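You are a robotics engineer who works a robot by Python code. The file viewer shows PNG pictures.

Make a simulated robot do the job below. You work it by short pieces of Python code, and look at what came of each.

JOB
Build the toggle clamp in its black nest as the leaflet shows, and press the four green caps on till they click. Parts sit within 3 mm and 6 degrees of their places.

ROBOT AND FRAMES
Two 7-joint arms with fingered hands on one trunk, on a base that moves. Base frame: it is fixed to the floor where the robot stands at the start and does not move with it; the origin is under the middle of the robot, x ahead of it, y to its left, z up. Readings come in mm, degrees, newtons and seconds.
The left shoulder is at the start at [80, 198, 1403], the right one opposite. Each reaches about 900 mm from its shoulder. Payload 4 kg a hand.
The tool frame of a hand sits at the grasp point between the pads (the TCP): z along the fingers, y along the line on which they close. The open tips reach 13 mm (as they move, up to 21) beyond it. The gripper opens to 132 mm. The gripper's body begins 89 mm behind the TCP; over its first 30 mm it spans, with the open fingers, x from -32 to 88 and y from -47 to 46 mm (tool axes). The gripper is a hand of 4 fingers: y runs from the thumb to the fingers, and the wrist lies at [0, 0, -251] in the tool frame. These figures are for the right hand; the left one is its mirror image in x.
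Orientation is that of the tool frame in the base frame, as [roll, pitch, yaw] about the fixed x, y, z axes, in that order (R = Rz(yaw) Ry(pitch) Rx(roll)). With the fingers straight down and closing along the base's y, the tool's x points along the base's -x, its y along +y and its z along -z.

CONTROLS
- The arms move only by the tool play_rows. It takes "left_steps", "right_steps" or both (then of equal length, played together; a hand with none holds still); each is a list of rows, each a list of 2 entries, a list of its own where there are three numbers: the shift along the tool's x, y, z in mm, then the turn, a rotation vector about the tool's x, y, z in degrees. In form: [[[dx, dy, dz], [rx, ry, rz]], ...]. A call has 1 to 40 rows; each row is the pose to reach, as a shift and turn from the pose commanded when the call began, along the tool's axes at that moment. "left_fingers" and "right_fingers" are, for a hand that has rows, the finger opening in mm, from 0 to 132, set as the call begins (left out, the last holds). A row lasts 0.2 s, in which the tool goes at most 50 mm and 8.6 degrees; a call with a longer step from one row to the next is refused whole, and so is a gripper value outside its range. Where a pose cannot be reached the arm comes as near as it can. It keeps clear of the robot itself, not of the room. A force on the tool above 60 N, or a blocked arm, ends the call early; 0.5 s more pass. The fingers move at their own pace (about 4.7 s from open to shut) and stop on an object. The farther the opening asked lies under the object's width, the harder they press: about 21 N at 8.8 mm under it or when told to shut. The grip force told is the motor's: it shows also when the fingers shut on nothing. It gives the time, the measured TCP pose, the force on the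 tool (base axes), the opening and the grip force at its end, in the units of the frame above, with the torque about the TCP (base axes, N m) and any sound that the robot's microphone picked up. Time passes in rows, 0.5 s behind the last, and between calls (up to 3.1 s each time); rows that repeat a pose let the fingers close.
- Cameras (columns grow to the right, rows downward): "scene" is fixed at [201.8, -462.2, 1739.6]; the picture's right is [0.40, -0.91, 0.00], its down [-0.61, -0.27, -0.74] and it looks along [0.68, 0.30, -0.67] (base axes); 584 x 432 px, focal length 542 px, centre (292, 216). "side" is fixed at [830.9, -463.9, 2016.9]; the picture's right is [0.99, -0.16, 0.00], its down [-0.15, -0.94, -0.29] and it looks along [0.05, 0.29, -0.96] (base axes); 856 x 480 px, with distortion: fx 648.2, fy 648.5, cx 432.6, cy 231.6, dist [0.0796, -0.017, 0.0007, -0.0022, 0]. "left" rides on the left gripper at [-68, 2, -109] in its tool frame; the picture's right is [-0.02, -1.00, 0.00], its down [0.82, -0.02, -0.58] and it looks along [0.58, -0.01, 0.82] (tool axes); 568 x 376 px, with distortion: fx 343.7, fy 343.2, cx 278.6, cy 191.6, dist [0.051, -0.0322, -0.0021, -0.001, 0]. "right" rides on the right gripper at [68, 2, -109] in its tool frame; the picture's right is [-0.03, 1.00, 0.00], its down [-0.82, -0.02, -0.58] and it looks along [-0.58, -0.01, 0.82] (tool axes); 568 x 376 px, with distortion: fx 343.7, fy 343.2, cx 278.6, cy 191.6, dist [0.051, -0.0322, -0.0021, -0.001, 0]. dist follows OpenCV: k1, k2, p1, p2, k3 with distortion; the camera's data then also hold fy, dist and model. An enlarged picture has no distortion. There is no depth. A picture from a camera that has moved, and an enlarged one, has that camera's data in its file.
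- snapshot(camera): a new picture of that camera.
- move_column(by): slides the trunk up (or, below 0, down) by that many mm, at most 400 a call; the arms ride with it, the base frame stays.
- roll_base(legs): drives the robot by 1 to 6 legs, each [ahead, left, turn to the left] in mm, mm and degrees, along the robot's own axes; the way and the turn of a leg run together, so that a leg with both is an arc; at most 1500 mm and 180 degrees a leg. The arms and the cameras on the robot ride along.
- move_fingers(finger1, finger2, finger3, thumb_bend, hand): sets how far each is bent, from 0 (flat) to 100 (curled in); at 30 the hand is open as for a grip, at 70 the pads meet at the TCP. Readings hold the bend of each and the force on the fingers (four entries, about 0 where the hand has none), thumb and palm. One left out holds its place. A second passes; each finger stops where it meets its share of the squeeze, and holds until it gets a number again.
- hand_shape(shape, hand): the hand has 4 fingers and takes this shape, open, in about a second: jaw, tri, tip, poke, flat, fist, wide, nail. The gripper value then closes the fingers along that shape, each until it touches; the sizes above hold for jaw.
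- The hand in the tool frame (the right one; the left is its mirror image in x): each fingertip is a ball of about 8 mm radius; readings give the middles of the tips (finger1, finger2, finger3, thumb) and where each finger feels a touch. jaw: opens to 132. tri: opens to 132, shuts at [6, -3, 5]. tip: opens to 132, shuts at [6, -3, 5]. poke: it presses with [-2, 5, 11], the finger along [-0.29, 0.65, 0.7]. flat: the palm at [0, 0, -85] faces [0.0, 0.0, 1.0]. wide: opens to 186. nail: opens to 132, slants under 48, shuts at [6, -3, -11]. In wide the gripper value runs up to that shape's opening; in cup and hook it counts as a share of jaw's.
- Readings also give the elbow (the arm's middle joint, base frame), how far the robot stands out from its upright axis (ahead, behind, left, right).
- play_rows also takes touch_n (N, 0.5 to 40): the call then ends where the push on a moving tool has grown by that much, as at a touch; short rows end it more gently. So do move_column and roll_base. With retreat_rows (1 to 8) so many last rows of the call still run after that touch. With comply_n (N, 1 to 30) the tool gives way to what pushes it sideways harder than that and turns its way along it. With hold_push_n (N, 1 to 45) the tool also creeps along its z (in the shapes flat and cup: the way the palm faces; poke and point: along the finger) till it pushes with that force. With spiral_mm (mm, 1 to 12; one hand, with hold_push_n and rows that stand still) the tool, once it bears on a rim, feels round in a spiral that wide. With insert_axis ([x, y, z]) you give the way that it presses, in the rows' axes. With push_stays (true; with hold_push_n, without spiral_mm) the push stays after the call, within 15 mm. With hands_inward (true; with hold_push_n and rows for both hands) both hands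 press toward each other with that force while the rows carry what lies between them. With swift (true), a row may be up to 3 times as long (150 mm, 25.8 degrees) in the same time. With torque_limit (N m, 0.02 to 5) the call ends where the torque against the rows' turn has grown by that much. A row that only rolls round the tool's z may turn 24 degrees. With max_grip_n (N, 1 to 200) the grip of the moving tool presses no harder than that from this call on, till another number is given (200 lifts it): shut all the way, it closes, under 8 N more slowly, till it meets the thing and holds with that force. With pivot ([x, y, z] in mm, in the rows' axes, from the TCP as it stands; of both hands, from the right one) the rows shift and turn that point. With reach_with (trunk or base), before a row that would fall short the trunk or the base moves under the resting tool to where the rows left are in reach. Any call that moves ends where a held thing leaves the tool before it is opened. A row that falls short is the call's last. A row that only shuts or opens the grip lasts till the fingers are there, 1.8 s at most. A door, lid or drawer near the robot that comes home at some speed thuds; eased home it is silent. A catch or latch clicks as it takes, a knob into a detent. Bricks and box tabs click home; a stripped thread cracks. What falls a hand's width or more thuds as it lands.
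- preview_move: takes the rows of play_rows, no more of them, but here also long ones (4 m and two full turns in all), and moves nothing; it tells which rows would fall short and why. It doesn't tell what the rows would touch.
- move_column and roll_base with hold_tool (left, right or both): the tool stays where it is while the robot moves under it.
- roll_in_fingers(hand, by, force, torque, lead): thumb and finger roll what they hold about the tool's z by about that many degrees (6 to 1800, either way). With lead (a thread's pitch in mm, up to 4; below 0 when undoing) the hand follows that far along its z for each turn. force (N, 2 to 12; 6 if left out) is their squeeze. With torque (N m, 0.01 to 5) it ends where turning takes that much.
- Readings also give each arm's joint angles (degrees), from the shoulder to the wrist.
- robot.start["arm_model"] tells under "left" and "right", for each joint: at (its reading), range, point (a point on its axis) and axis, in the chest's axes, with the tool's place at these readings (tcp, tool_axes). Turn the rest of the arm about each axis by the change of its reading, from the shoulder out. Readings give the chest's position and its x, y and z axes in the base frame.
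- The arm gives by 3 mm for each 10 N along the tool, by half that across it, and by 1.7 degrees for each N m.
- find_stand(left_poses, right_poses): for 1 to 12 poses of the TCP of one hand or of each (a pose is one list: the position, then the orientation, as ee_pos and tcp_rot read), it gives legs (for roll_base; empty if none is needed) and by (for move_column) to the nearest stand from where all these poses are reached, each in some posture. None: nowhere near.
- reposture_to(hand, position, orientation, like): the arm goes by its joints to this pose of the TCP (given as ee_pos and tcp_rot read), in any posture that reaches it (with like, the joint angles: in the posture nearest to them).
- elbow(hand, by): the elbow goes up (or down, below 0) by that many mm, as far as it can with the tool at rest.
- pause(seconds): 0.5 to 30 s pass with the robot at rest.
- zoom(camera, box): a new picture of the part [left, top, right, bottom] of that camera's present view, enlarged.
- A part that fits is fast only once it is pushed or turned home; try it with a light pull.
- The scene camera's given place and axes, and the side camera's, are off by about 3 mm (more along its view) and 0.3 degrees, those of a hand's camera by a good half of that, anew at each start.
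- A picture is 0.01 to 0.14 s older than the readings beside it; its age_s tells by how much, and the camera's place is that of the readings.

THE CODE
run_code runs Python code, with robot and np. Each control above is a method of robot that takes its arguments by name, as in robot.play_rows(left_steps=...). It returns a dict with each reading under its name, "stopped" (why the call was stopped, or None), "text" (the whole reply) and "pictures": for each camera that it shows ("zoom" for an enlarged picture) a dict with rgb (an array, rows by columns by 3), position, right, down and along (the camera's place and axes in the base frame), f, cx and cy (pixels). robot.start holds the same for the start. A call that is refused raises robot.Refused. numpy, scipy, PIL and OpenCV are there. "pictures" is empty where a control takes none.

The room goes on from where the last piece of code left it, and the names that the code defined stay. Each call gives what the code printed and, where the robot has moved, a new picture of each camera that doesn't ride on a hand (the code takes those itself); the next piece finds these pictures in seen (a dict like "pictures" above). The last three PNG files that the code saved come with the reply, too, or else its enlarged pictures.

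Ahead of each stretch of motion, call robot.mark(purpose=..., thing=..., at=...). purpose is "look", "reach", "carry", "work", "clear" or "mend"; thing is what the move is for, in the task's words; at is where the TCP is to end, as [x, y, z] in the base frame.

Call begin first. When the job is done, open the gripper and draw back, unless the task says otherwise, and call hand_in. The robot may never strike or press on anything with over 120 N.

Request:
begin()

```text
The code runs in /workdir/runs/start0.
time: 0.0
left_ee_pos: [403.9, 219.4, 1002.1]
left_tcp_rot: [180.0, 0.0, 179.9]
left_contact_force: [-0.1, -0.5, 0.2]
left_torque: [-0.03, -0.01, -0.02]
left_finger_gap: 131.8
left_grasp_force: 0.1
left_shape: jaw
left_bend: [30.0, 30.0, 30.0, 30.0]
left_finger forces: [0.1, 0.1, 0.0, 0.1, 0.0, 0.1]
left_fingertips: [[-18.3, 73.9, 4.5], [18.2, 74.0, 5.4], [17.5, -74.3, 5.6], [-18.3, -73.7, 5.1]]
left_joint angles: [3.6, -41.3, 82.5, 70.6, 58.4, -145.8, 144.8]
left_elbow: [106.0, 199.2, 1172.4]
right_ee_pos: [361.8, -144.5, 1053.3]
right_tcp_rot: [-179.9, 0.0, 180.0]
right_contact_force: [0.4, -0.2, -0.2]
right_torque: [-0.02, -0.03, 0.01]
right_finger_gap: 131.9
right_grasp_force: 0.1
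right_shape: jaw
right_bend: [30.0, 30.0, 30.0, 30.0]
right_finger forces: [0.1, 0.0, 0.0, 0.1, 0.1, 0.0]
right_fingertips: [[17.5, 73.3, 4.6], [-18.3, 74.1, 5.2], [-18.0, -73.3, 4.5], [18.1, -73.4, 5.5]]
right_joint angles: [-11.0, -53.2, 92.1, 79.1, 106.1, 163.5, 27.1]
right_elbow: [79.2, -197.8, 1191.0]
trunk travel left (down, up): [-812.0, 28.0]
robot x, y, heading: [2.3, -0.3, -0.0]
stands out: [499.0, 275.0, 301.0, 285.0]
chest position: [2.1, 0.0, 1401.4]
chest axes: [[1.0, 0.0, -0.001], [0.0, 1.0, -0.0001], [0.001, 0.0001, 1.0]]
at 0 s; pictures: scene, side
```

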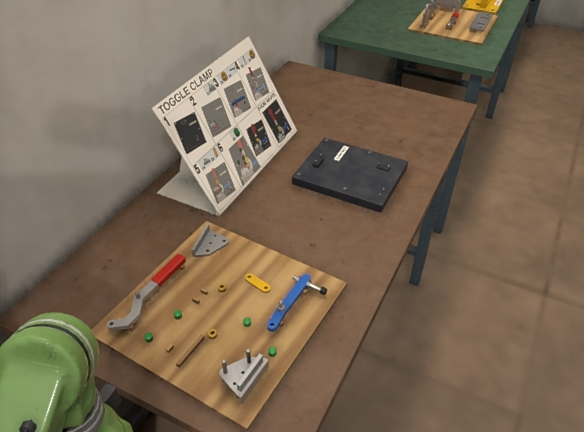

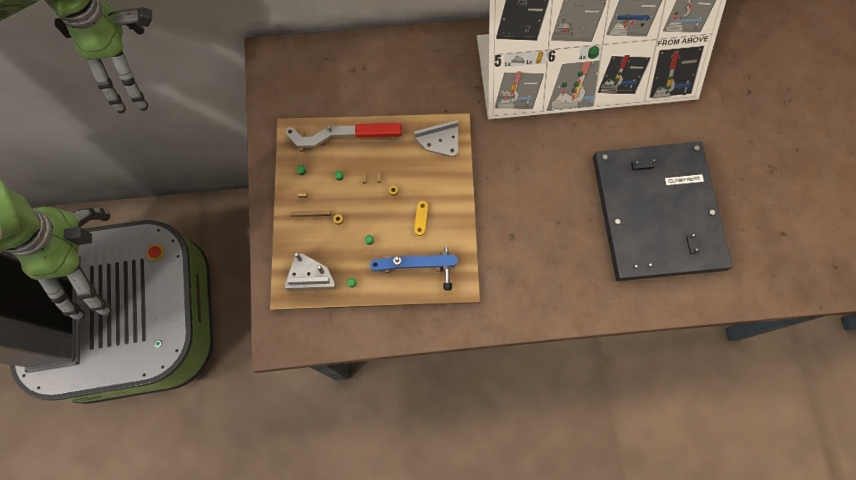

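```python
from PIL import Image
import cv2, json
print(robot.start.keys())
print(robot.start['arm_model'])
def sv(p,name): Image.fromarray(p['rgb'].astype('uint8')).save(name)
def zm(cam,box,name):
    r=robot.zoom(camera=cam,box=box); p=r['pictures']['zoom']; sv(p,name); return p
z=zm('scene',[145,30,305,220],'a.png')
print({k:v for k,v in z.items() if k!='rgb'}, z['rgb'].shape)
z2=zm('side',[480,0,730,125],'b.png')
z3=zm('side',[265,105,485,315],'c.png')
```

```text
dict_keys(['stopped', 'text', 'time', 'left_ee_pos', 'left_tcp_rot', 'left_contact_force', 'left_torque', 'left_finger_gap', 'left_grasp_force', 'left_shape', 'left_bend', 'left_finger forces', 'left_fingertips', 'left_joint angles', 'left_elbow', 'right_ee_pos', 'right_tcp_rot', 'right_contact_force', 'right_torque', 'right_finger_gap', 'right_grasp_force', 'right_shape', 'right_bend', 'right_finger forces', 'right_fingertips', 'right_joint angles', 'right_elbow', 'trunk travel left (down, up)', 'robot x, y, heading', 'stands out', 'chest position', 'chest axes', 'pictures', 'arm_model'])
{'left': {'at': [3.59, -41.32, 82.53, 70.58, 58.36, -145.81, 144.78], 'range': [[-107.0, 107.0], [-66.0, 124.0], [-26.0, 95.0], [2.0, 147.0], [-164.0, 164.0], [-164.0, 164.0], [-172.0, 172.0]], 'point': [[78.5, 197.4, 100.3], [78.6, 197.4, 0.2], [-32.0, 190.5, -126.0], [105.6, 199.1, -228.5], [209.4, 205.6, -225.6], [401.6, 217.7, -148.4], [401.8, 217.7, -218.4]], 'axis': [[-0.001, -0.0001, 1.0], [0.0626, -0.998, 0.0], [0.0626, -0.998, 0.0], [0.0626, -0.998, 0.0], [-0.9264, -0.0581, -0.372], [-0.7087, -0.4996, 0.4982], [-0.002, -0.001, 1.0]], 'slides': [False, False, False, False, False, False, False], 'tcp': [402.2, 217.9, -399.7], 'tool_axes': [[-1.0, 0.0005, -0.002], [0.0005, 1.0, 0.001], [0.002, 0.001, -1.0]]}, 'right':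 {'at': [-10.97, -53.2, 92.08, 79.1, 106.14, 163.52, 27.11], 'range': [[-107.0, 107.0], [-66.0, 124.0], [-26.0, 95.0], [2.0, 147.0], [-164.0, 164.0], [-164.0, 164.0], [-172.0, 172.0]], 'point': [[78.5, -197.7, 100.2], [78.6, -197.7, 0.2], [-53.3, -223.2, -100.5], [77.8, -197.8, -208.5], [179.0, -178.2, -194.4], [358.8, -143.4, -96.9], [358.9, -143.4, -166.9]], 'axis': [[0.001, 0.0001, -1.0], [0.1902, -0.9817, 0.0001], [0.1902, -0.9817, 0.0001], [0.1902, -0.9817, 0.0001], [0.8665, 0.168, 0.4701], [0.7715, 0.3946, -0.4991], [0.0014, 0.0001, -1.0]], 'slides': [False, False, False, False, False, False, False], 'tcp': [359.2, -143.3, -348.2], 'tool_axes': [[-1.0, 0.0001, -0.0014], [0.0001, 1.0, 0.0001], [0.0014, 0.0001, -1.0]]}}
{'position': array([ 201.8, -462.2, 1739.6]), 'right': array([ 0.4045, -0.9145,  0.    ]), 'down': array([-0.6149, -0.272 , -0.7402]), 'along': array([ 0.677 ,  0.2994, -0.6723]), 'f': 1232.6, 'cx': 444.3, 'cy': 422.9, 'age_s': 0.094} (432, 584, 3)
at 0 s; pictures: a.png, b.png, c.png
```

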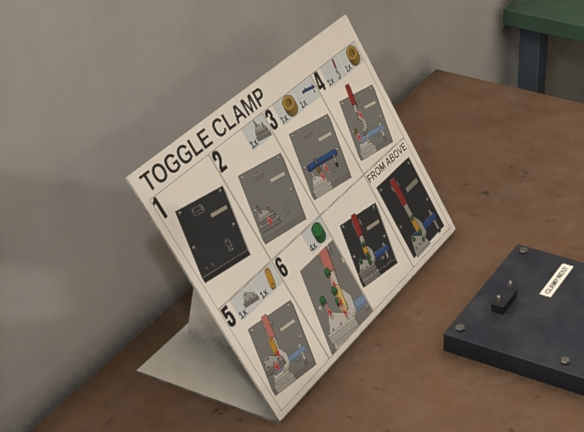

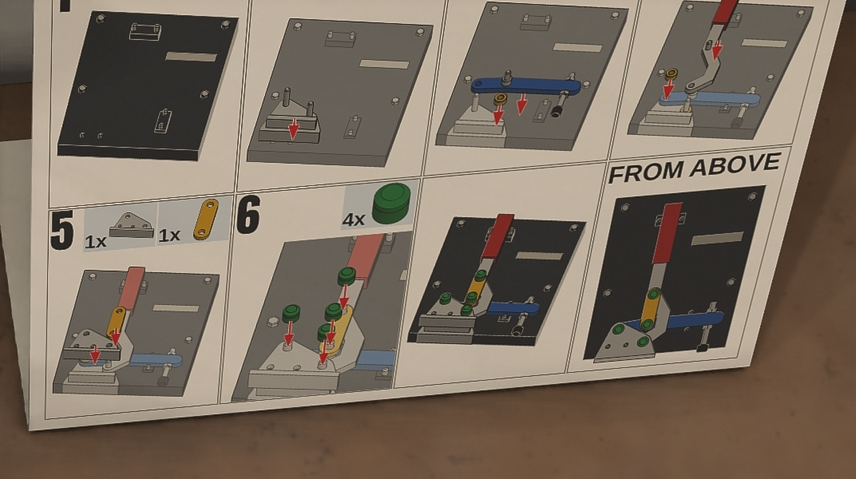

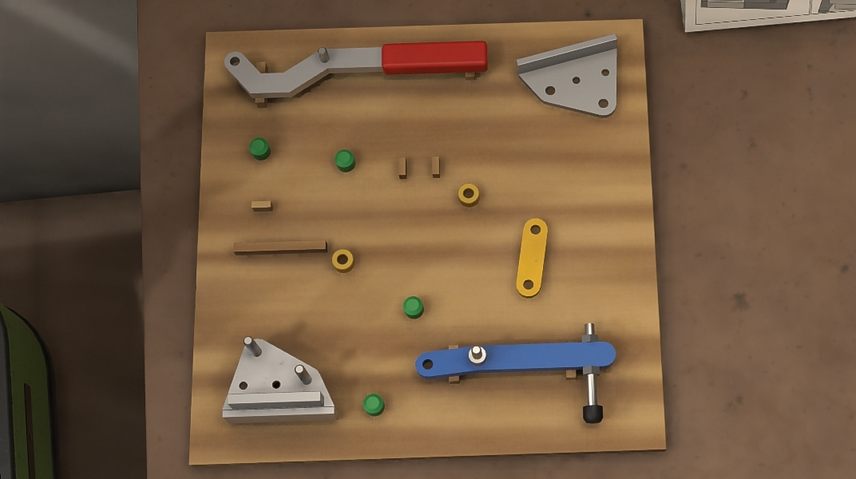

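```python
z=zm('side',[490,0,610,55],'a.png')
z=zm('side',[600,0,720,55],'b.png')
z=zm('side',[485,45,610,118],'c.png')
```

```text
at 0 s; pictures: a.png, b.png, c.png
```

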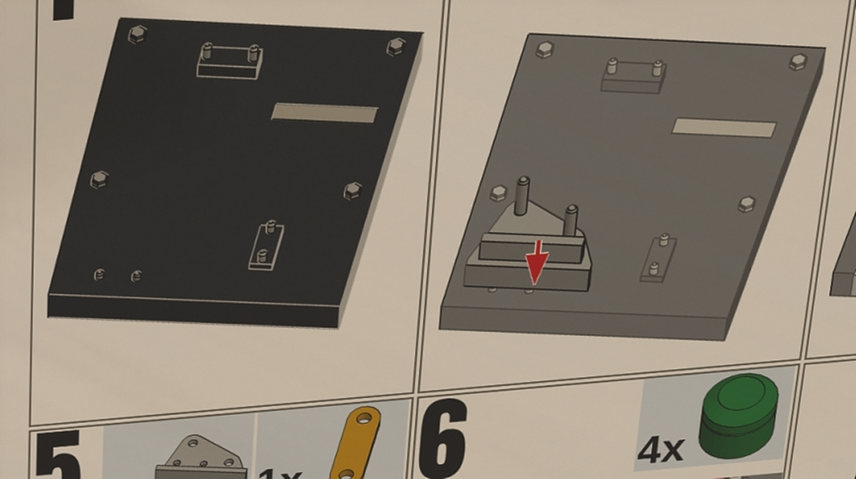

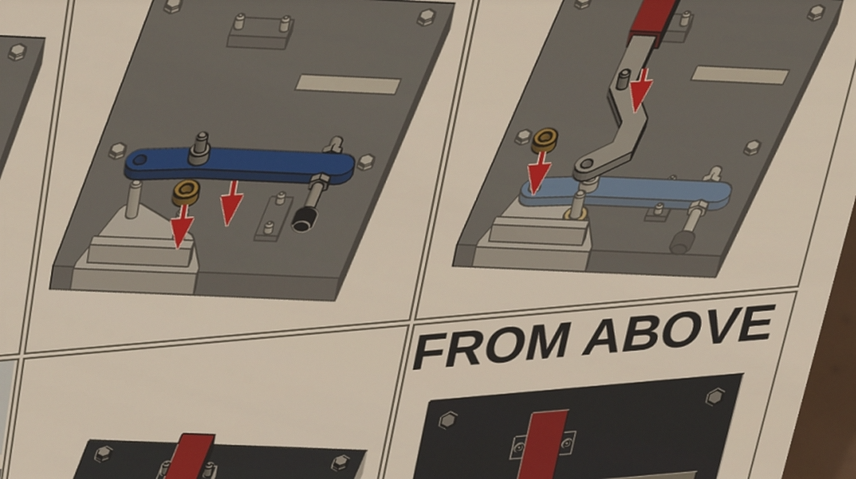

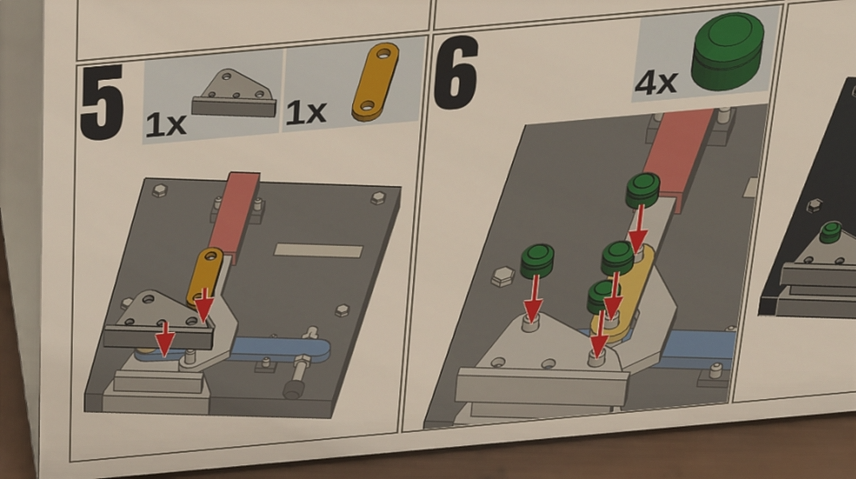

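```python
z=zm('side',[595,35,715,108],'a.png')
z=zm('scene',[195,40,285,120],'b.png')
z=zm('side',[585,135,740,285],'c.png')
```

```text
at 0 s; pictures: a.png, b.png, c.png
```

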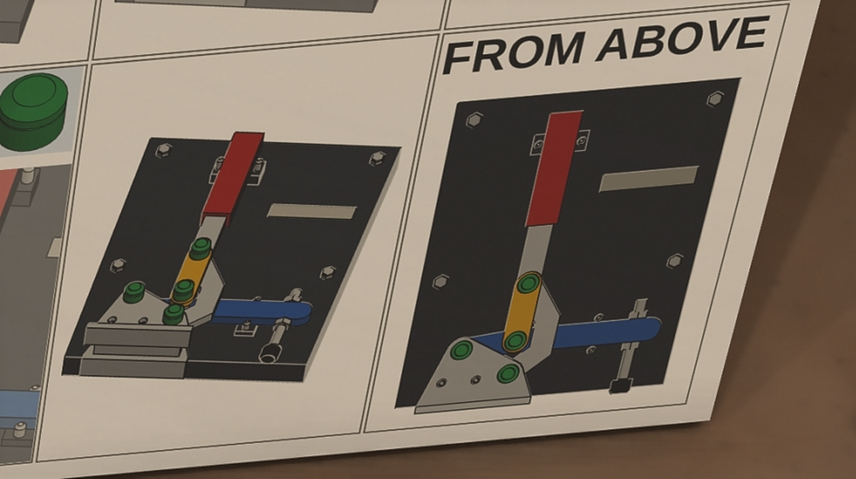

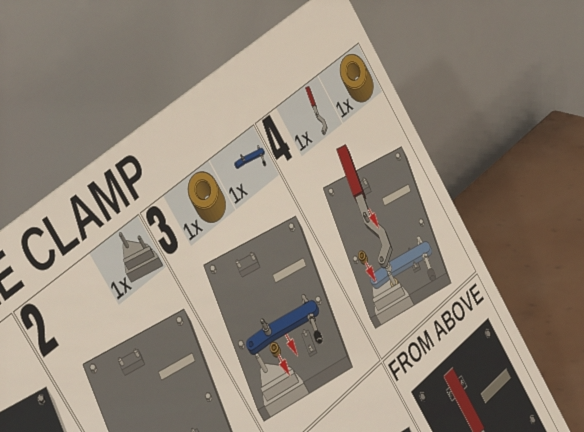

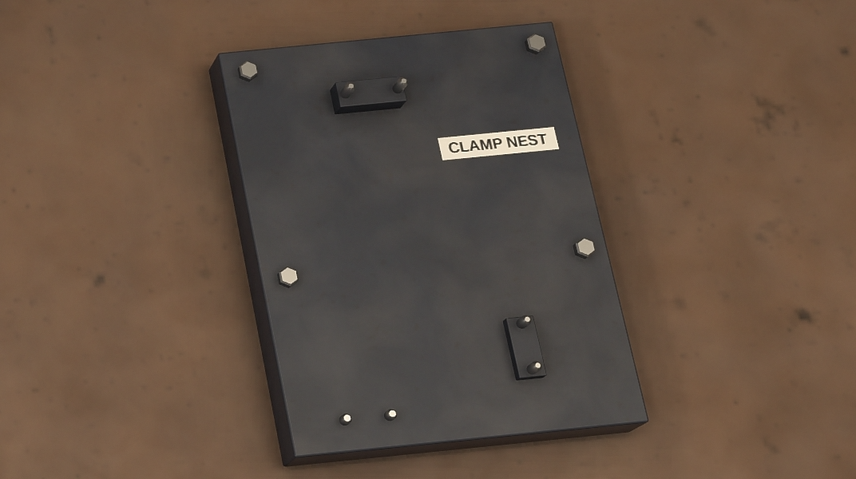

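```python
z=zm('side',[275,240,395,300],'a.png')
z=zm('scene',[205,335,295,410],'b.png')
z=zm('scene',[235,260,335,340],'c.png')
```

```text
at 0 s; pictures: a.png, b.png, c.png
```

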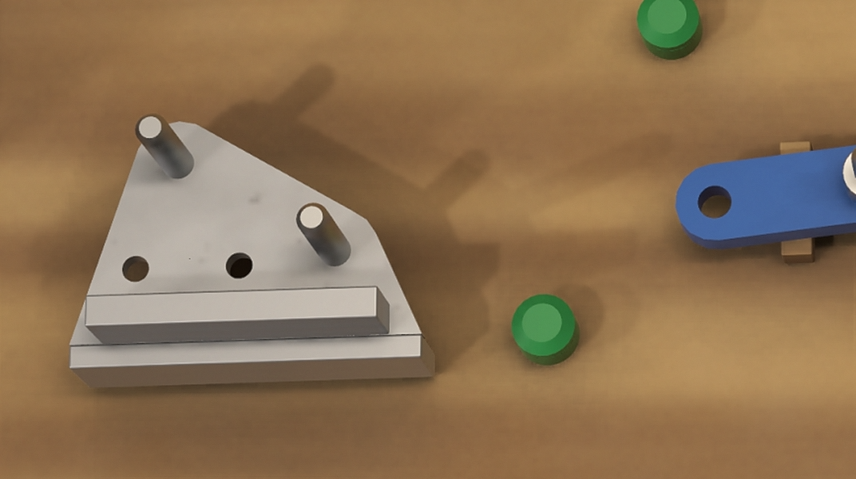

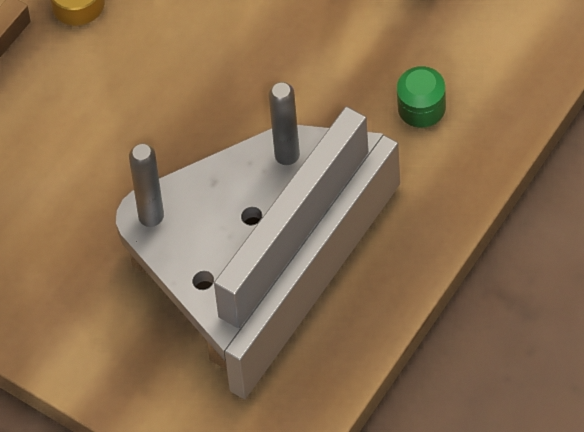

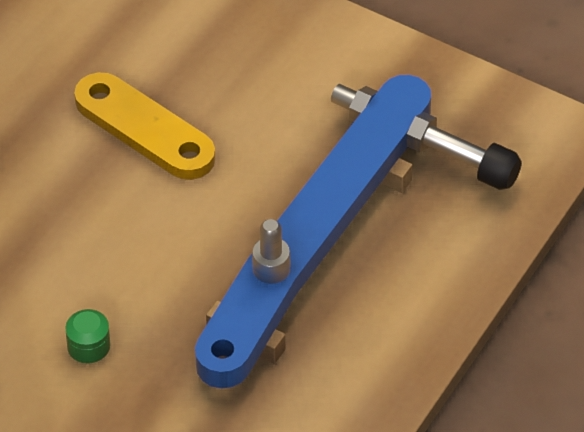

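```python
z=zm('scene',[100,245,200,345],'a.png')
z=zm('scene',[175,215,275,300],'b.png')
z=zm('scene',[285,125,415,215],'c.png')
```

```text
at 0 s; pictures: a.png, b.png, c.png
```

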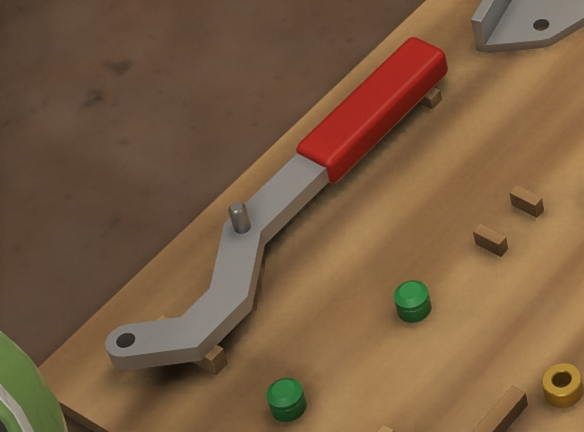

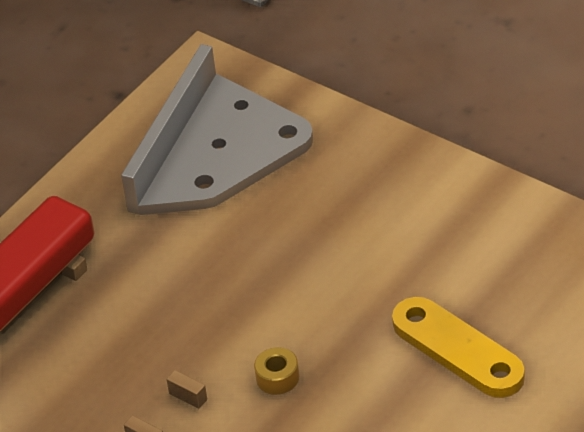

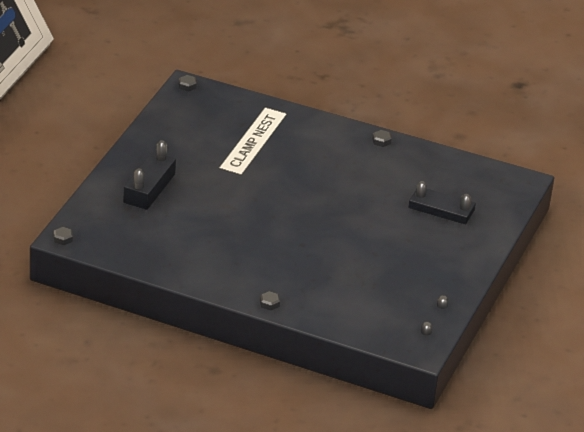

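```python
from scipy.spatial.transform import Rotation as Rot
np.set_printoptions(precision=2,suppress=True,linewidth=160)
def ray(p,uv):
    u,v=uv
    if 'dist' in p and p.get('dist') is not None:
        K=np.array([[p['f'],0,p['cx']],[0,p.get('fy',p['f']),p['cy']],[0,0,1]])
        x,y=cv2.undistortPoints(np.array([[[u,v]]],float),K,np.array(p['dist'],float))[0,0]
    else:
        x=(u-p['cx'])/p['f']; y=(v-p['cy'])/p['f']
    d=x*np.array(p['right'])+y*np.array(p['down'])+np.array(p['along'])
    return np.array(p['position'],float), d/np.linalg.norm(d)
def tri(*obs):
    A=np.zeros((3,3));b=np.zeros(3);rs=[]
    for p,uv in obs:
        o,d=ray(p,uv);M=np.eye(3)-np.outer(d,d);A+=M;b+=M@o;rs.append((o,d))
    X=np.linalg.solve(A,b)
    e=[np.linalg.norm(np.cross(X-o,d)) for o,d in rs]
    return X,round(max(e),2)
def onz(p,uv,z):
    o,d=ray(p,uv);return o+d*(z-o[2])/d[2]
def proj(p,X):
    X=np.array(X,float)-p['position']
    x=X@p['right'];y=X@p['down'];zz=X@p['along']
    if 'dist' in p and p.get('dist') is not None:
        K=np.array([[p['f'],0,p['cx']],[0,p.get('fy',p['f']),p['cy']],[0,0,1]])
        return cv2.projectPoints(np.stack([x,y,zz],-1).reshape(-1,3),np.zeros(3),np.zeros(3),K,np.array(p['dist'],float))[0].reshape(np.shape(x)+(2,))
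    return np.stack([p['cx']+p['f']*x/zz,p['cy']+p['f']*y/zz],-1)
Z={}
def zz(key,cam,box):
    Z[key]=zm(cam,box,'z_'+key+'.png');return Z[key]
zz('s_base','side',[275,240,395,300]);zz('c_base','scene',[205,335,295,410]);zz('c_arm','scene',[235,260,335,340])
zz('c_han','scene',[100,245,200,345]);zz('c_top','scene',[175,215,275,300]);zz('c_nest','scene',[285,125,415,215]);zz('s_nest','side',[585,135,740,285])
print('base pinA top',tri((Z['s_base'],(150,127)),(Z['c_base'],(141.5,152))))
print('base pinB top',tri((Z['s_base'],(311,216)),(Z['c_base'],(281,90))))
print('base hole1',tri((Z['s_base'],(135,268)),(Z['c_base'],(203,280))))
print('base hole2',tri((Z['s_base'],(239,265)),(Z['c_base'],(251.5,215.5))))
print('cap top',tri((Z['s_base'],(542,322)),(Z['c_base'],(421,81))))
print('nest pin1',tri((Z['s_nest'],(347,418)),(Z['c_nest'],(427,325))))
print('nest pin2',tri((Z['s_nest'],(392,413)),(Z['c_nest'],(443,298))))
print('nest corner',tri((Z['s_nest'],(291,456)),(Z['c_nest'],(437,376))))
print('nest corner',tri((Z['s_nest'],(648,421)),(Z['c_nest'],(554,177))))
print('nest corner',tri((Z['s_nest'],(552,22)),(Z['c_nest'],(177,70))))
print('nest corner',tri((Z['s_nest'],(219,54)),(Z['c_nest'],(30,247))))
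zz('s_arm','side',[360,235,470,297]);zz('s_han','side',[280,110,410,185]);zz('s_top','side',[380,115,480,200])
print({k:v for k,v in robot.start['pictures']['side'].items() if k!='rgb'})
```

```text
base pinA top (array([ 640.37, -136.37,  911.73]), np.float64(1.21))
base pinB top (array([ 677.08, -165.04,  911.93]), np.float64(1.33))
base hole1 (array([ 627.09, -161.86,  876.53]), np.float64(1.25))
base hole2 (array([ 652.94, -165.1 ,  876.52]), np.float64(1.21))
cap top (array([ 725.32, -188.89,  865.58]), np.float64(1.31))
nest pin1 (array([1238.35, -241.94,  871.72]), np.float64(1.77))
nest pin2 (array([1264.04, -243.26,  872.28]), np.float64(1.86))
nest corner (array([1202.81, -258.37,  868.55]), np.float64(2.21))
nest corner (array([1409.1 , -269.31,  866.06]), np.float64(1.97))
nest corner (array([1422.22,  -21.34,  867.24]), np.float64(2.09))
nest corner (array([1219.38,   -9.77,  866.52]), np.float64(1.52))
{'position': array([ 830.9, -463.9, 2016.9]), 'right': array([ 0.99, -0.16,  0.  ]), 'down': array([-0.15, -0.94, -0.29]), 'along': array([ 0.05,  0.29, -0.96]), 'f': 648.2, 'cx': 432.6, 'cy': 231.6, 'fy': 648.5, 'dist': array([ 0.08, -0.02,  0.  , -0.  ,  0.  ]), 'model': 'radial', 'age_s': 0.094}
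at 0 s; pictures: z_s_arm.png, z_s_han.png, z_s_top.png
```

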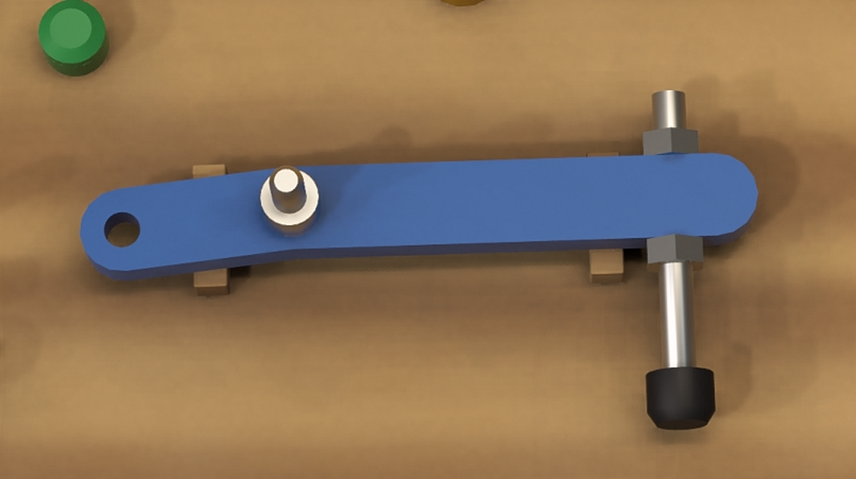

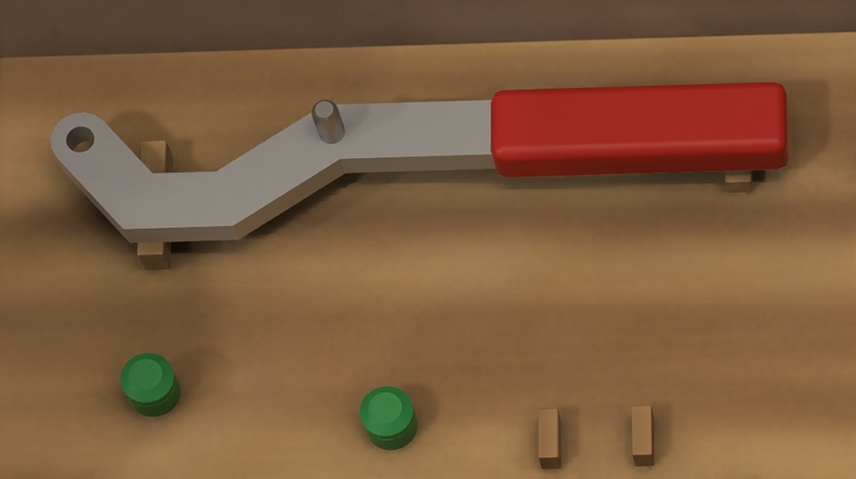

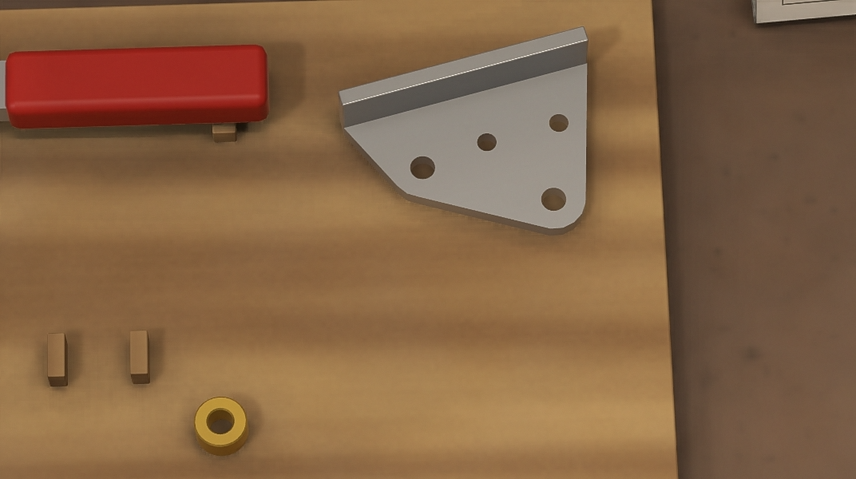

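```python
S0=robot.start['pictures']['side'];C0=robot.start['pictures']['scene']
print('board corners',tri((S0,(479,301)),(C0,(346,284))),tri((S0,(469,114)),(C0,(207,222))),tri((S0,(271,308)),(C0,(247,425))))
for uv in [(252,370),(245,38),(855,313),(500,342)]: print('table',onz(S0,uv,842))
for uv in [(477,104),(289,62),(320,431)]: print('table c',onz(C0,uv,842))
for uv in [(345,378),(730,338),(848,328)]: print('leg foot',onz(S0,uv,0))
for uv in [(415,283),(438,230),(489,116)]: print('leg foot c',onz(C0,uv,0))
for uv in [(190,300),(100,395),(150,222)]: print('base',onz(S0,uv,300))
for h in ['left','right']:
    p=robot.snapshot(camera=h)['pictures'][h]; sv(p,h+'.png'); print({k:v for k,v in p.items() if k!='rgb'})
z=zm('side',[0,0,260,420],'c.png')
```

```text
board corners (array([ 949.56, -257.  ,  846.  ]), np.float64(1.73)) (array([995.78, 115.46, 849.63]), np.float64(2.15)) (array([ 577.09, -211.51,  855.14]), np.float64(0.89))
table [ 532.99 -312.28  842.  ]
table [570.72 360.3  842.  ]
table [1605.97 -375.71  842.  ]
table [ 974.02 -333.54  842.  ]
table c [1829.95 -387.01  842.  ]
table c [1852.06  279.41  842.  ]
table c [ 623.73 -328.11  842.  ]
leg foot [ 592.89 -272.56    0.  ]
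leg foot [1771.5  -332.35    0.  ]
leg foot [2125.37 -353.36    0.  ]
leg foot c [1779.68 -329.45    0.  ]
leg foot c [2139.27 -346.26    0.  ]
leg foot c [3245.61 -406.21    0.  ]
base [248.3  -34.06 300.  ]
base [  21.27 -240.74  300.  ]
base [152.64 200.5  300.  ]
{'position': array([ 471.5,  220.2, 1110.5]), 'right': array([ 0.03, -1.  , -0.  ]), 'down': array([-0.82, -0.02,  0.58]), 'along': array([-0.58, -0.01, -0.82]), 'f': 343.7, 'cx': 278.6, 'cy': 191.6, 'fy': 343.2, 'dist': array([ 0.05, -0.03, -0.  , -0.  ,  0.  ]), 'model': 'radial', 'age_s': 0.096}
{'position': array([ 293.1, -142.6, 1162.7]), 'right': array([0.02, 1.  , 0.  ]), 'down': array([ 0.82, -0.02,  0.58]), 'along': array([ 0.58, -0.01, -0.82]), 'f': 343.7, 'cx': 278.6, 'cy': 191.6, 'fy': 343.2, 'dist': array([ 0.05, -0.03, -0.  , -0.  ,  0.  ]), 'model': 'radial', 'age_s': 0.101}
at 0 s; pictures: left.png, right.png, c.png
```

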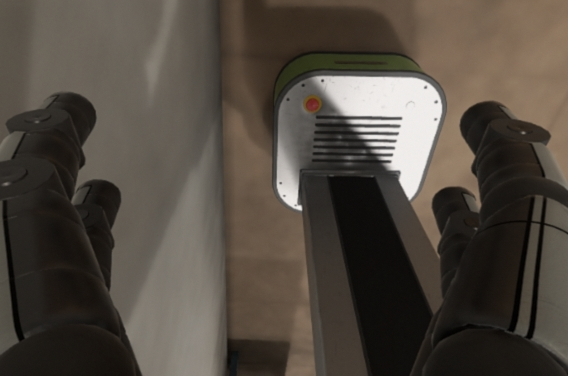

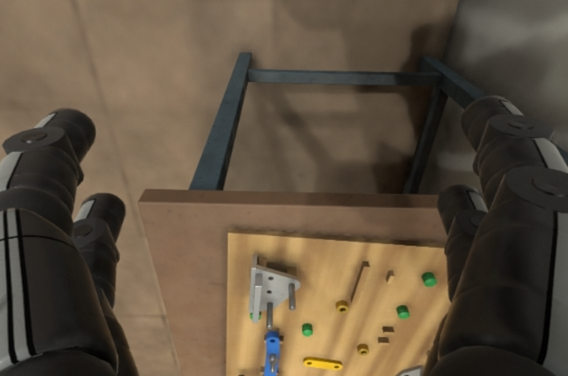

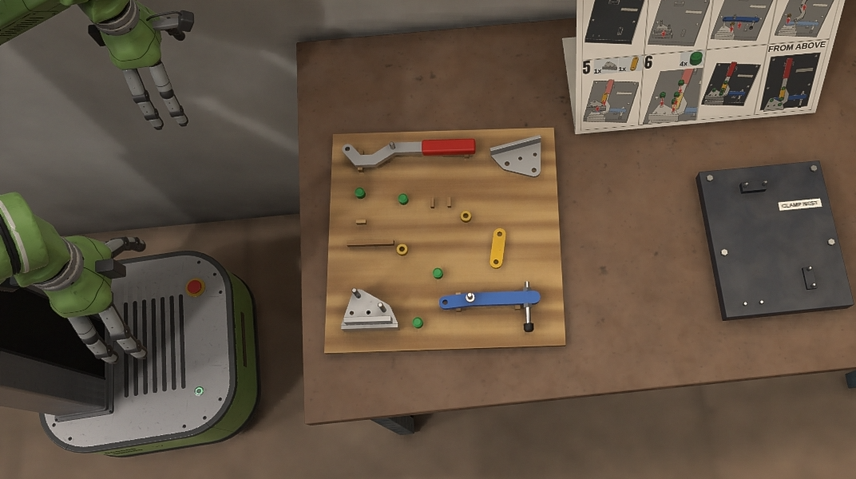

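```python
from scipy import ndimage as ndi
from scipy.optimize import least_squares
SZ={'side':(856,480),'scene':(584,432),'left':(568,376),'right':(568,376)}
def snap(cam): return robot.snapshot(camera=cam)['pictures'][cam]
def zat(cam,X,k=6,n=1,full=None):
    if full is None: full={'side':S0,'scene':C0}.get(cam) or snap(cam)
    u,v=proj(full,X);W,H=SZ[cam];w,h=W/k,H/k
    l=float(np.clip(u-w/2,0,W-w));t=float(np.clip(v-h/2,0,H-h))
    ps=[robot.zoom(camera=cam,box=[l,t,l+w,t+h])['pictures']['zoom'] for i in range(n)]
    p=dict(ps[0]);p['rgb']=np.mean([q['rgb'].astype(np.float32) for q in ps],0);p['cam']=cam
    return p
F0={}
F0['bA']=tri((Z['s_base'],(150,127)),(Z['c_base'],(141.5,152)))[0]
OB={ # name: (side zoom, uv),(scene zoom, uv), radius
'bA':(('s_base',(150,127)),('c_base',(141.5,152)),2.6),
'bB':(('s_base',(311,216)),('c_base',(281,90)),2.6),
'bh1':(('s_base',(135,268)),('c_base',(203,280)),3.3),
'bh2':(('s_base',(239,265)),('c_base',(251.5,215.5)),3.3),
'cap1':(('s_base',(542,322)),('c_base',(421,81)),5),
'cap2':(('s_arm',(71,28)),('c_arm',(87,323)),5),
'cap3':(('s_han',(146,374)),('c_han',(285,390)),5),
'cap4':(('s_han',(386,408)),('c_han',(412,292)),5),
'aH':(('s_arm',(122,229)),('c_arm',(222,349)),4.3),
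'aP':(('s_arm',(286,180)),('c_arm',(271,225)),2.6),
'hH':(('s_han',(80,139)),('c_han',(125.5,340)),4.3),
'hP':(('s_han',(324,108)),('c_han',(237,206)),2.6),
'tA':(('s_top',(553,199)),('c_top',(288,131.5)),4.3),
'tB':(('s_top',(422.5,167.5)),('c_top',(204,181.5)),4.3),
'th1':(('s_top',(558.5,122.5)),('c_top',(241,104.5)),3.3),
'th2':(('s_top',(486.5,142)),('c_top',(219,143.5)),3.3),
'ring1':(('s_top',(220.5,421)),('c_top',(276,363)),4.3),
'n1':(('s_nest',(347,418)),('c_nest',(427,325)),1.7),
'n2':(('s_nest',(392,413)),('c_nest',(443,298)),1.7),
'g1':(('s_nest',(537.5,365.5)),('c_nest',(466,196)),1.5),
'g2':(('s_nest',(527,319)),('c_nest',(421.5,183.5)),1.5),
'g3':(('s_nest',(351,86)),('c_nest',(138,171)),1.5),
'g4':(('s_nest',(404,81)),('c_nest',(161,142.5)),1.5),
'bolt1':(('s_nest',(288.5,276)),('c_nest',(270,297)),5),
'bolt2':(('s_nest',(586,247)),('c_nest',(382.5,135)),5),
'bolt3':(('s_nest',(537,43)),('c_nest',(187.5,80)),5),
'bolt4':(('s_nest',(249,69.5)),('c_nest',(63,233)),5),
}
zz('s_mid','side',[320,180,440,247]);zz('c_mid','scene',[160,290,257,362])
for k,(a,b,r) in OB.items():
    X,e=tri((Z[a[0]],a[1]),(Z[b[0]],b[1]));F0[k]=X;print(k,X,e)
R0=snap('right')
p=zat('right',[700,-130,870],k=2.5,full=R0);Z['r0']=p;sv(p,'c.png')
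```

```text
bA [ 640.37 -136.37  911.73] 1.21
bB [ 677.08 -165.04  911.93] 1.33
bh1 [ 627.09 -161.86  876.53] 1.25
bh2 [ 652.94 -165.1   876.52] 1.21
cap1 [ 725.32 -188.89  865.58] 1.31
cap2 [ 766.87 -113.42  864.74] 1.39
cap3 [657.1   44.38 864.7 ] 1.64
cap4 [726.74  22.47 864.36] 1.68
aH [ 772.75 -165.78  870.29] 1.26
aP [ 812.98 -166.99  896.  ] 1.43
hH [646.01 120.49 873.37] 1.14
hP [721.59 111.05 888.77] 1.49
tA [948.86  40.41 857.91] 1.49
tB [906.41  59.3  857.52] 1.39
th1 [955.43  68.53 857.99] 1.41
th2 [929.7   65.21 857.7 ] 1.44
ring1 [824.85 -23.47 860.96] 1.37
n1 [1238.35 -241.94  871.72] 1.77
n2 [1264.04 -243.26  872.28] 1.86
g1 [1348.85 -230.75  881.47] 1.71
g2 [1350.54 -203.19  881.14] 1.79
g3 [1283.06  -50.87  890.21] 1.4
g4 [1314.27  -52.88  890.75] 1.48
bolt1 [1225.36 -154.46  872.5 ] 1.59
bolt2 [1400.16 -164.2   872.34] 1.83
bolt3 [1406.88  -34.71  872.59] 1.53
bolt4 [1232.99  -24.56  871.8 ] 1.64
at 0 s; pictures: z_s_mid.png, z_c_mid.png, c.png
```

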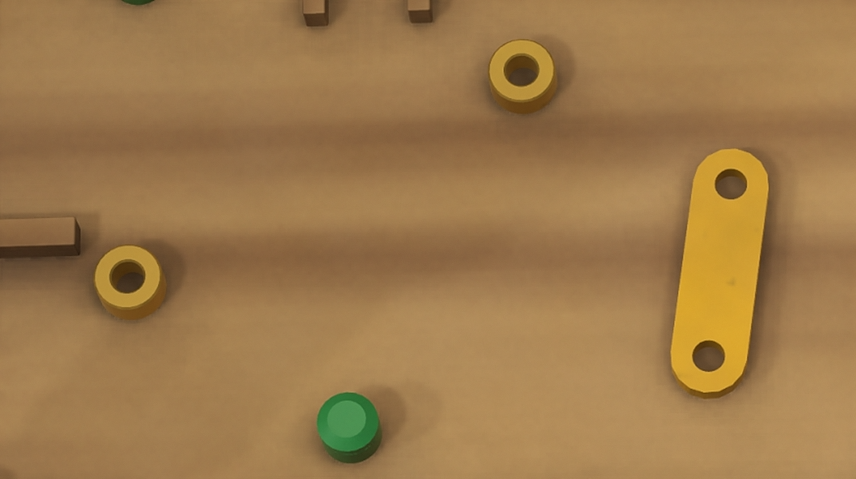

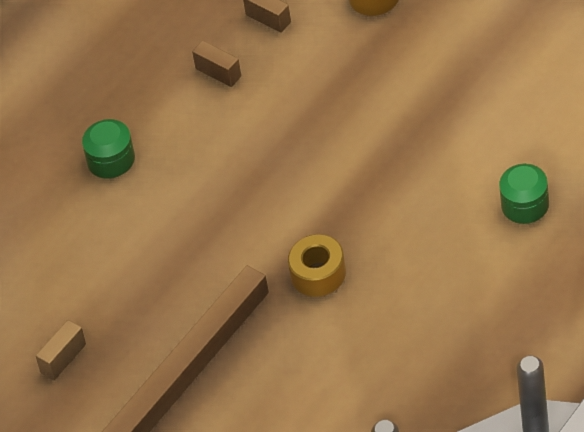

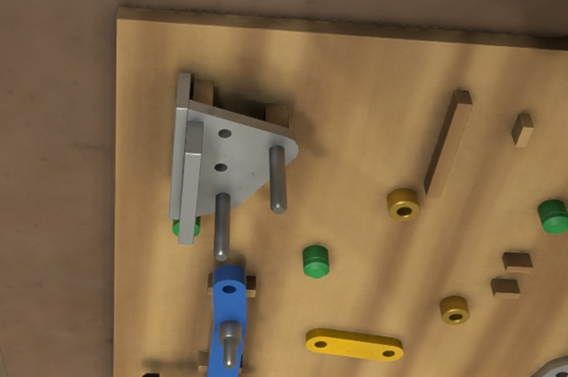

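```python
F0['ring2']=tri((Z['s_mid'],(127.5,276)),(Z['c_mid'],(315.5,256)))[0]
F0['lk1']=tri((Z['s_mid'],(731,184)),(Z['c_top'],(415.5,314.5)))[0]
F0['lk2']=tri((Z['s_mid'],(708.5,355.5)),(Z['c_top'],(500.5,370)))[0]
RAD={k:v[2] for k,v in OB.items()};RAD.update(ring2=4.3,lk1=4.3,lk2=4.3)
def samp(p,uv,sig=0.8):
    if p.get('_s')!=sig:
        p['_g']=ndi.gaussian_filter(p['rgb'].astype(np.float32),(sig,sig,0));p['_s']=sig
    g=p['_g']
    return np.stack([ndi.map_coordinates(g[...,c],[uv[...,1],uv[...,0]],order=1,mode='nearest') for c in range(3)],-1)
def fitc(p,X,r,win=1.0,angs=None,it=3,fixr=False):
    """fit horizontal circle near X; returns centre(3d at X's z), radius, rms, uv"""
    X=np.array(X,float).copy()
    a=np.radians(np.arange(0,360,7.5) if angs is None else np.array(angs));D=np.stack([np.cos(a),np.sin(a),0*a],-1)
    for i in range(it):
        t=np.linspace(-win,win,41)
        P=X+D[:,None]*(r+t)[None,:,None]
        I=samp(p,proj(p,P));G=np.linalg.norm(np.gradient(I,axis=1),axis=-1)
        j=G.argmax(1);w=G.max(1);ok=(j>0)&(j<40)
        Q=P[np.arange(len(a)),j][ok];w=np.minimum(w/np.median(w),1.0)[ok]
        f=lambda v:(np.linalg.norm(Q[:,:2]-v[:2],axis=1)-(r if fixr else v[2]))*w
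        s=least_squares(f,[X[0],X[1],r],loss='cauchy',f_scale=0.1)
        X[:2]=s.x[:2];r=r if fixr else s.x[2];win=max(win*0.7,0.5)
    return X,r,float(np.median(np.abs(s.fun))),proj(p,X)
def circ(X,r,n=48):
    a=np.linspace(0,2*np.pi,n);return np.array(X)+r*np.stack([np.cos(a),np.sin(a),0*a],-1)
def draw(p,curves,name=None,sc=2,col=(255,0,255),crop=None):
    im=cv2.resize(np.clip(p['rgb'],0,255).astype('uint8'),None,fx=sc,fy=sc,interpolation=cv2.INTER_CUBIC)
    for c in curves:
        uv=(proj(p,np.array(c))+0.5)*sc-0.5
        cv2.polylines(im,[np.round(np.clip(uv,-1e4,1e4)*16).astype(np.int32)],False,col,1,cv2.LINE_AA,4)
    if crop is not None:
        u,v,h=[int(x*sc) for x in crop];im=np.pad(im,((h,h),(h,h),(0,0)))[v:v+2*h,u:u+2*h]
    if name: Image.fromarray(im).save(name)
    return im
PIC={};OBS={};tiles={'side':[],'scene':[]}
for k in F0:
    for ci,cam in enumerate(['side','scene']):
        p=zat(cam,F0[k],n=2);PIC[k,cam]=p
        X=onz(Z[OB[k][ci][0]],OB[k][ci][1],F0[k][2]) if k in OB else F0[k]
        if k not in OB: X=fitc(p,X,RAD[k],win=2.2)[0]
        X,r,e,uv=fitc(p,X,RAD[k],win=0.9);OBS[k,cam]=(p,uv,r,e)
        tiles[cam].append(draw(p,[circ(X,r)],sc=2,crop=(uv[0],uv[1],35)))
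    print(k,[ (round(OBS[k,c][2],2),round(OBS[k,c][3],2)) for c in ['side','scene']],tri(OBS[k,'side'][:2],OBS[k,'scene'][:2]))
def mosaic(ts,name,nc=6):
    ts=list(ts)
    while len(ts)%nc: ts.append(0*ts[0])
    Image.fromarray(np.vstack([np.hstack(ts[i:i+nc]) for i in range(0,len(ts),nc)])).save(name)
mosaic(tiles['side'],'a.png');mosaic(tiles['scene'],'b.png')
```

```text
bA [(np.float64(2.72), 0.03), (np.float64(2.76), 0.04)] (array([ 640.29, -136.35,  912.07]), np.float64(1.18))
bB [(np.float64(2.72), 0.05), (np.float64(2.75), 0.04)] (array([ 677.01, -165.08,  911.98]), np.float64(1.19))
bh1 [(np.float64(3.3), 0.04), (np.float64(3.25), 0.04)] (array([ 627.08, -161.89,  876.56]), np.float64(1.19))
bh2 [(np.float64(3.29), 0.04), (np.float64(3.25), 0.05)] (array([ 652.85, -165.14,  876.63]), np.float64(1.15))
cap1 [(np.float64(4.96), 0.05), (np.float64(4.98), 0.03)] (array([ 725.11, -188.81,  865.15]), np.float64(1.23))
cap2 [(np.float64(4.99), 0.03), (np.float64(5.0), 0.04)] (array([ 766.69, -113.39,  865.39]), np.float64(1.26))
cap3 [(np.float64(5.0), 0.04), (np.float64(5.02), 0.05)] (array([656.77,  44.5 , 865.91]), np.float64(1.14))
cap4 [(np.float64(4.97), 0.04), (np.float64(4.98), 0.05)] (array([726.35,  22.67, 865.89]), np.float64(1.19))
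aH [(np.float64(4.21), 0.05), (np.float64(4.17), 0.04)] (array([ 772.63, -165.9 ,  870.77]), np.float64(1.26))
aP [(np.float64(2.73), 0.06), (np.float64(2.74), 0.05)] (array([ 812.83, -166.84,  896.07]), np.float64(1.34))
hH [(np.float64(4.24), 0.05), (np.float64(4.16), 0.07)] (array([645.96, 120.5 , 873.43]), np.float64(1.17))
hP [(np.float64(2.72), 0.05), (np.float64(2.71), 0.06)] (array([721.29, 111.11, 888.71]), np.float64(1.15))
tA [(np.float64(4.26), 0.06), (np.float64(4.22), 0.09)] (array([948.95,  40.71, 857.72]), np.float64(1.41))
tB [(np.float64(4.26), 0.05), (np.float64(4.22), 0.07)] (array([906.27,  59.37, 857.75]), np.float64(1.38))
th1 [(np.float64(3.3), 0.05), (np.float64(3.2), 0.06)] (array([955.47,  68.67, 857.8 ]), np.float64(1.39))
th2 [(np.float64(3.33), 0.05), (np.float64(3.24), 0.09)] (array([929.68,  65.36, 857.81]), np.float64(1.36))
ring1 [(np.float64(4.66), 0.04), (np.float64(4.22), 0.11)] (array([824.62, -23.36, 860.88]), np.float64(1.36))
n1 [(np.float64(1.9), 0.05), (np.float64(1.92), 0.09)] (array([1237.85, -241.97,  872.89]), np.float64(1.65))
n2 [(np.float64(1.91), 0.03), (np.float64(1.91), 0.09)] (array([1263.84, -243.27,  872.81]), np.float64(1.68))
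g1 [(np.float64(1.43), 0.05), (np.float64(0.86), 0.08)] (array([1349.46, -230.35,  880.51]), np.float64(1.78))
g2 [(np.float64(1.41), 0.07), (np.float64(0.73), 0.11)] (array([1351.12, -203.09,  880.12]), np.float64(1.99))
g3 [(np.float64(1.4), 0.06), (np.float64(1.74), 0.09)] (array([1283.15,  -50.33,  889.66]), np.float64(1.37))
g4 [(np.float64(1.43), 0.05), (np.float64(0.63), 0.05)] (array([1314.25,  -52.8 ,  890.35]), np.float64(1.82))
bolt1 [(np.float64(4.52), 0.14), (np.float64(4.44), 0.1)] (array([1225.55, -154.25,  872.75]), np.float64(1.54))
bolt2 [(np.float64(4.53), 0.11), (np.float64(4.4), 0.14)] (array([1399.79, -164.  ,  873.13]), np.float64(1.76))
bolt3 [(np.float64(5.22), 0.12), (np.float64(5.53), 0.13)] (array([1405.8 ,  -34.8 ,  873.35]), np.float64(1.79))
bolt4 [(np.float64(4.54), 0.11), (np.float64(5.58), 0.14)] (array([1233.08,  -24.29,  871.6 ]), np.float64(1.72))
ring2 [(np.float64(4.65), 0.04), (np.float64(4.59), 0.04)] (array([714.58, -64.4 , 860.98]), np.float64(1.23))
lk1 [(np.float64(4.26), 0.05), (np.float64(4.2), 0.07)] (array([875.04, -62.45, 857.21]), np.float64(1.35))
lk2 [(np.float64(4.26), 0.05), (np.float64(4.24), 0.05)] (array([ 862.03, -108.58,  857.11]), np.float64(1.33))
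at 0 s; pictures: a.png, b.png
```

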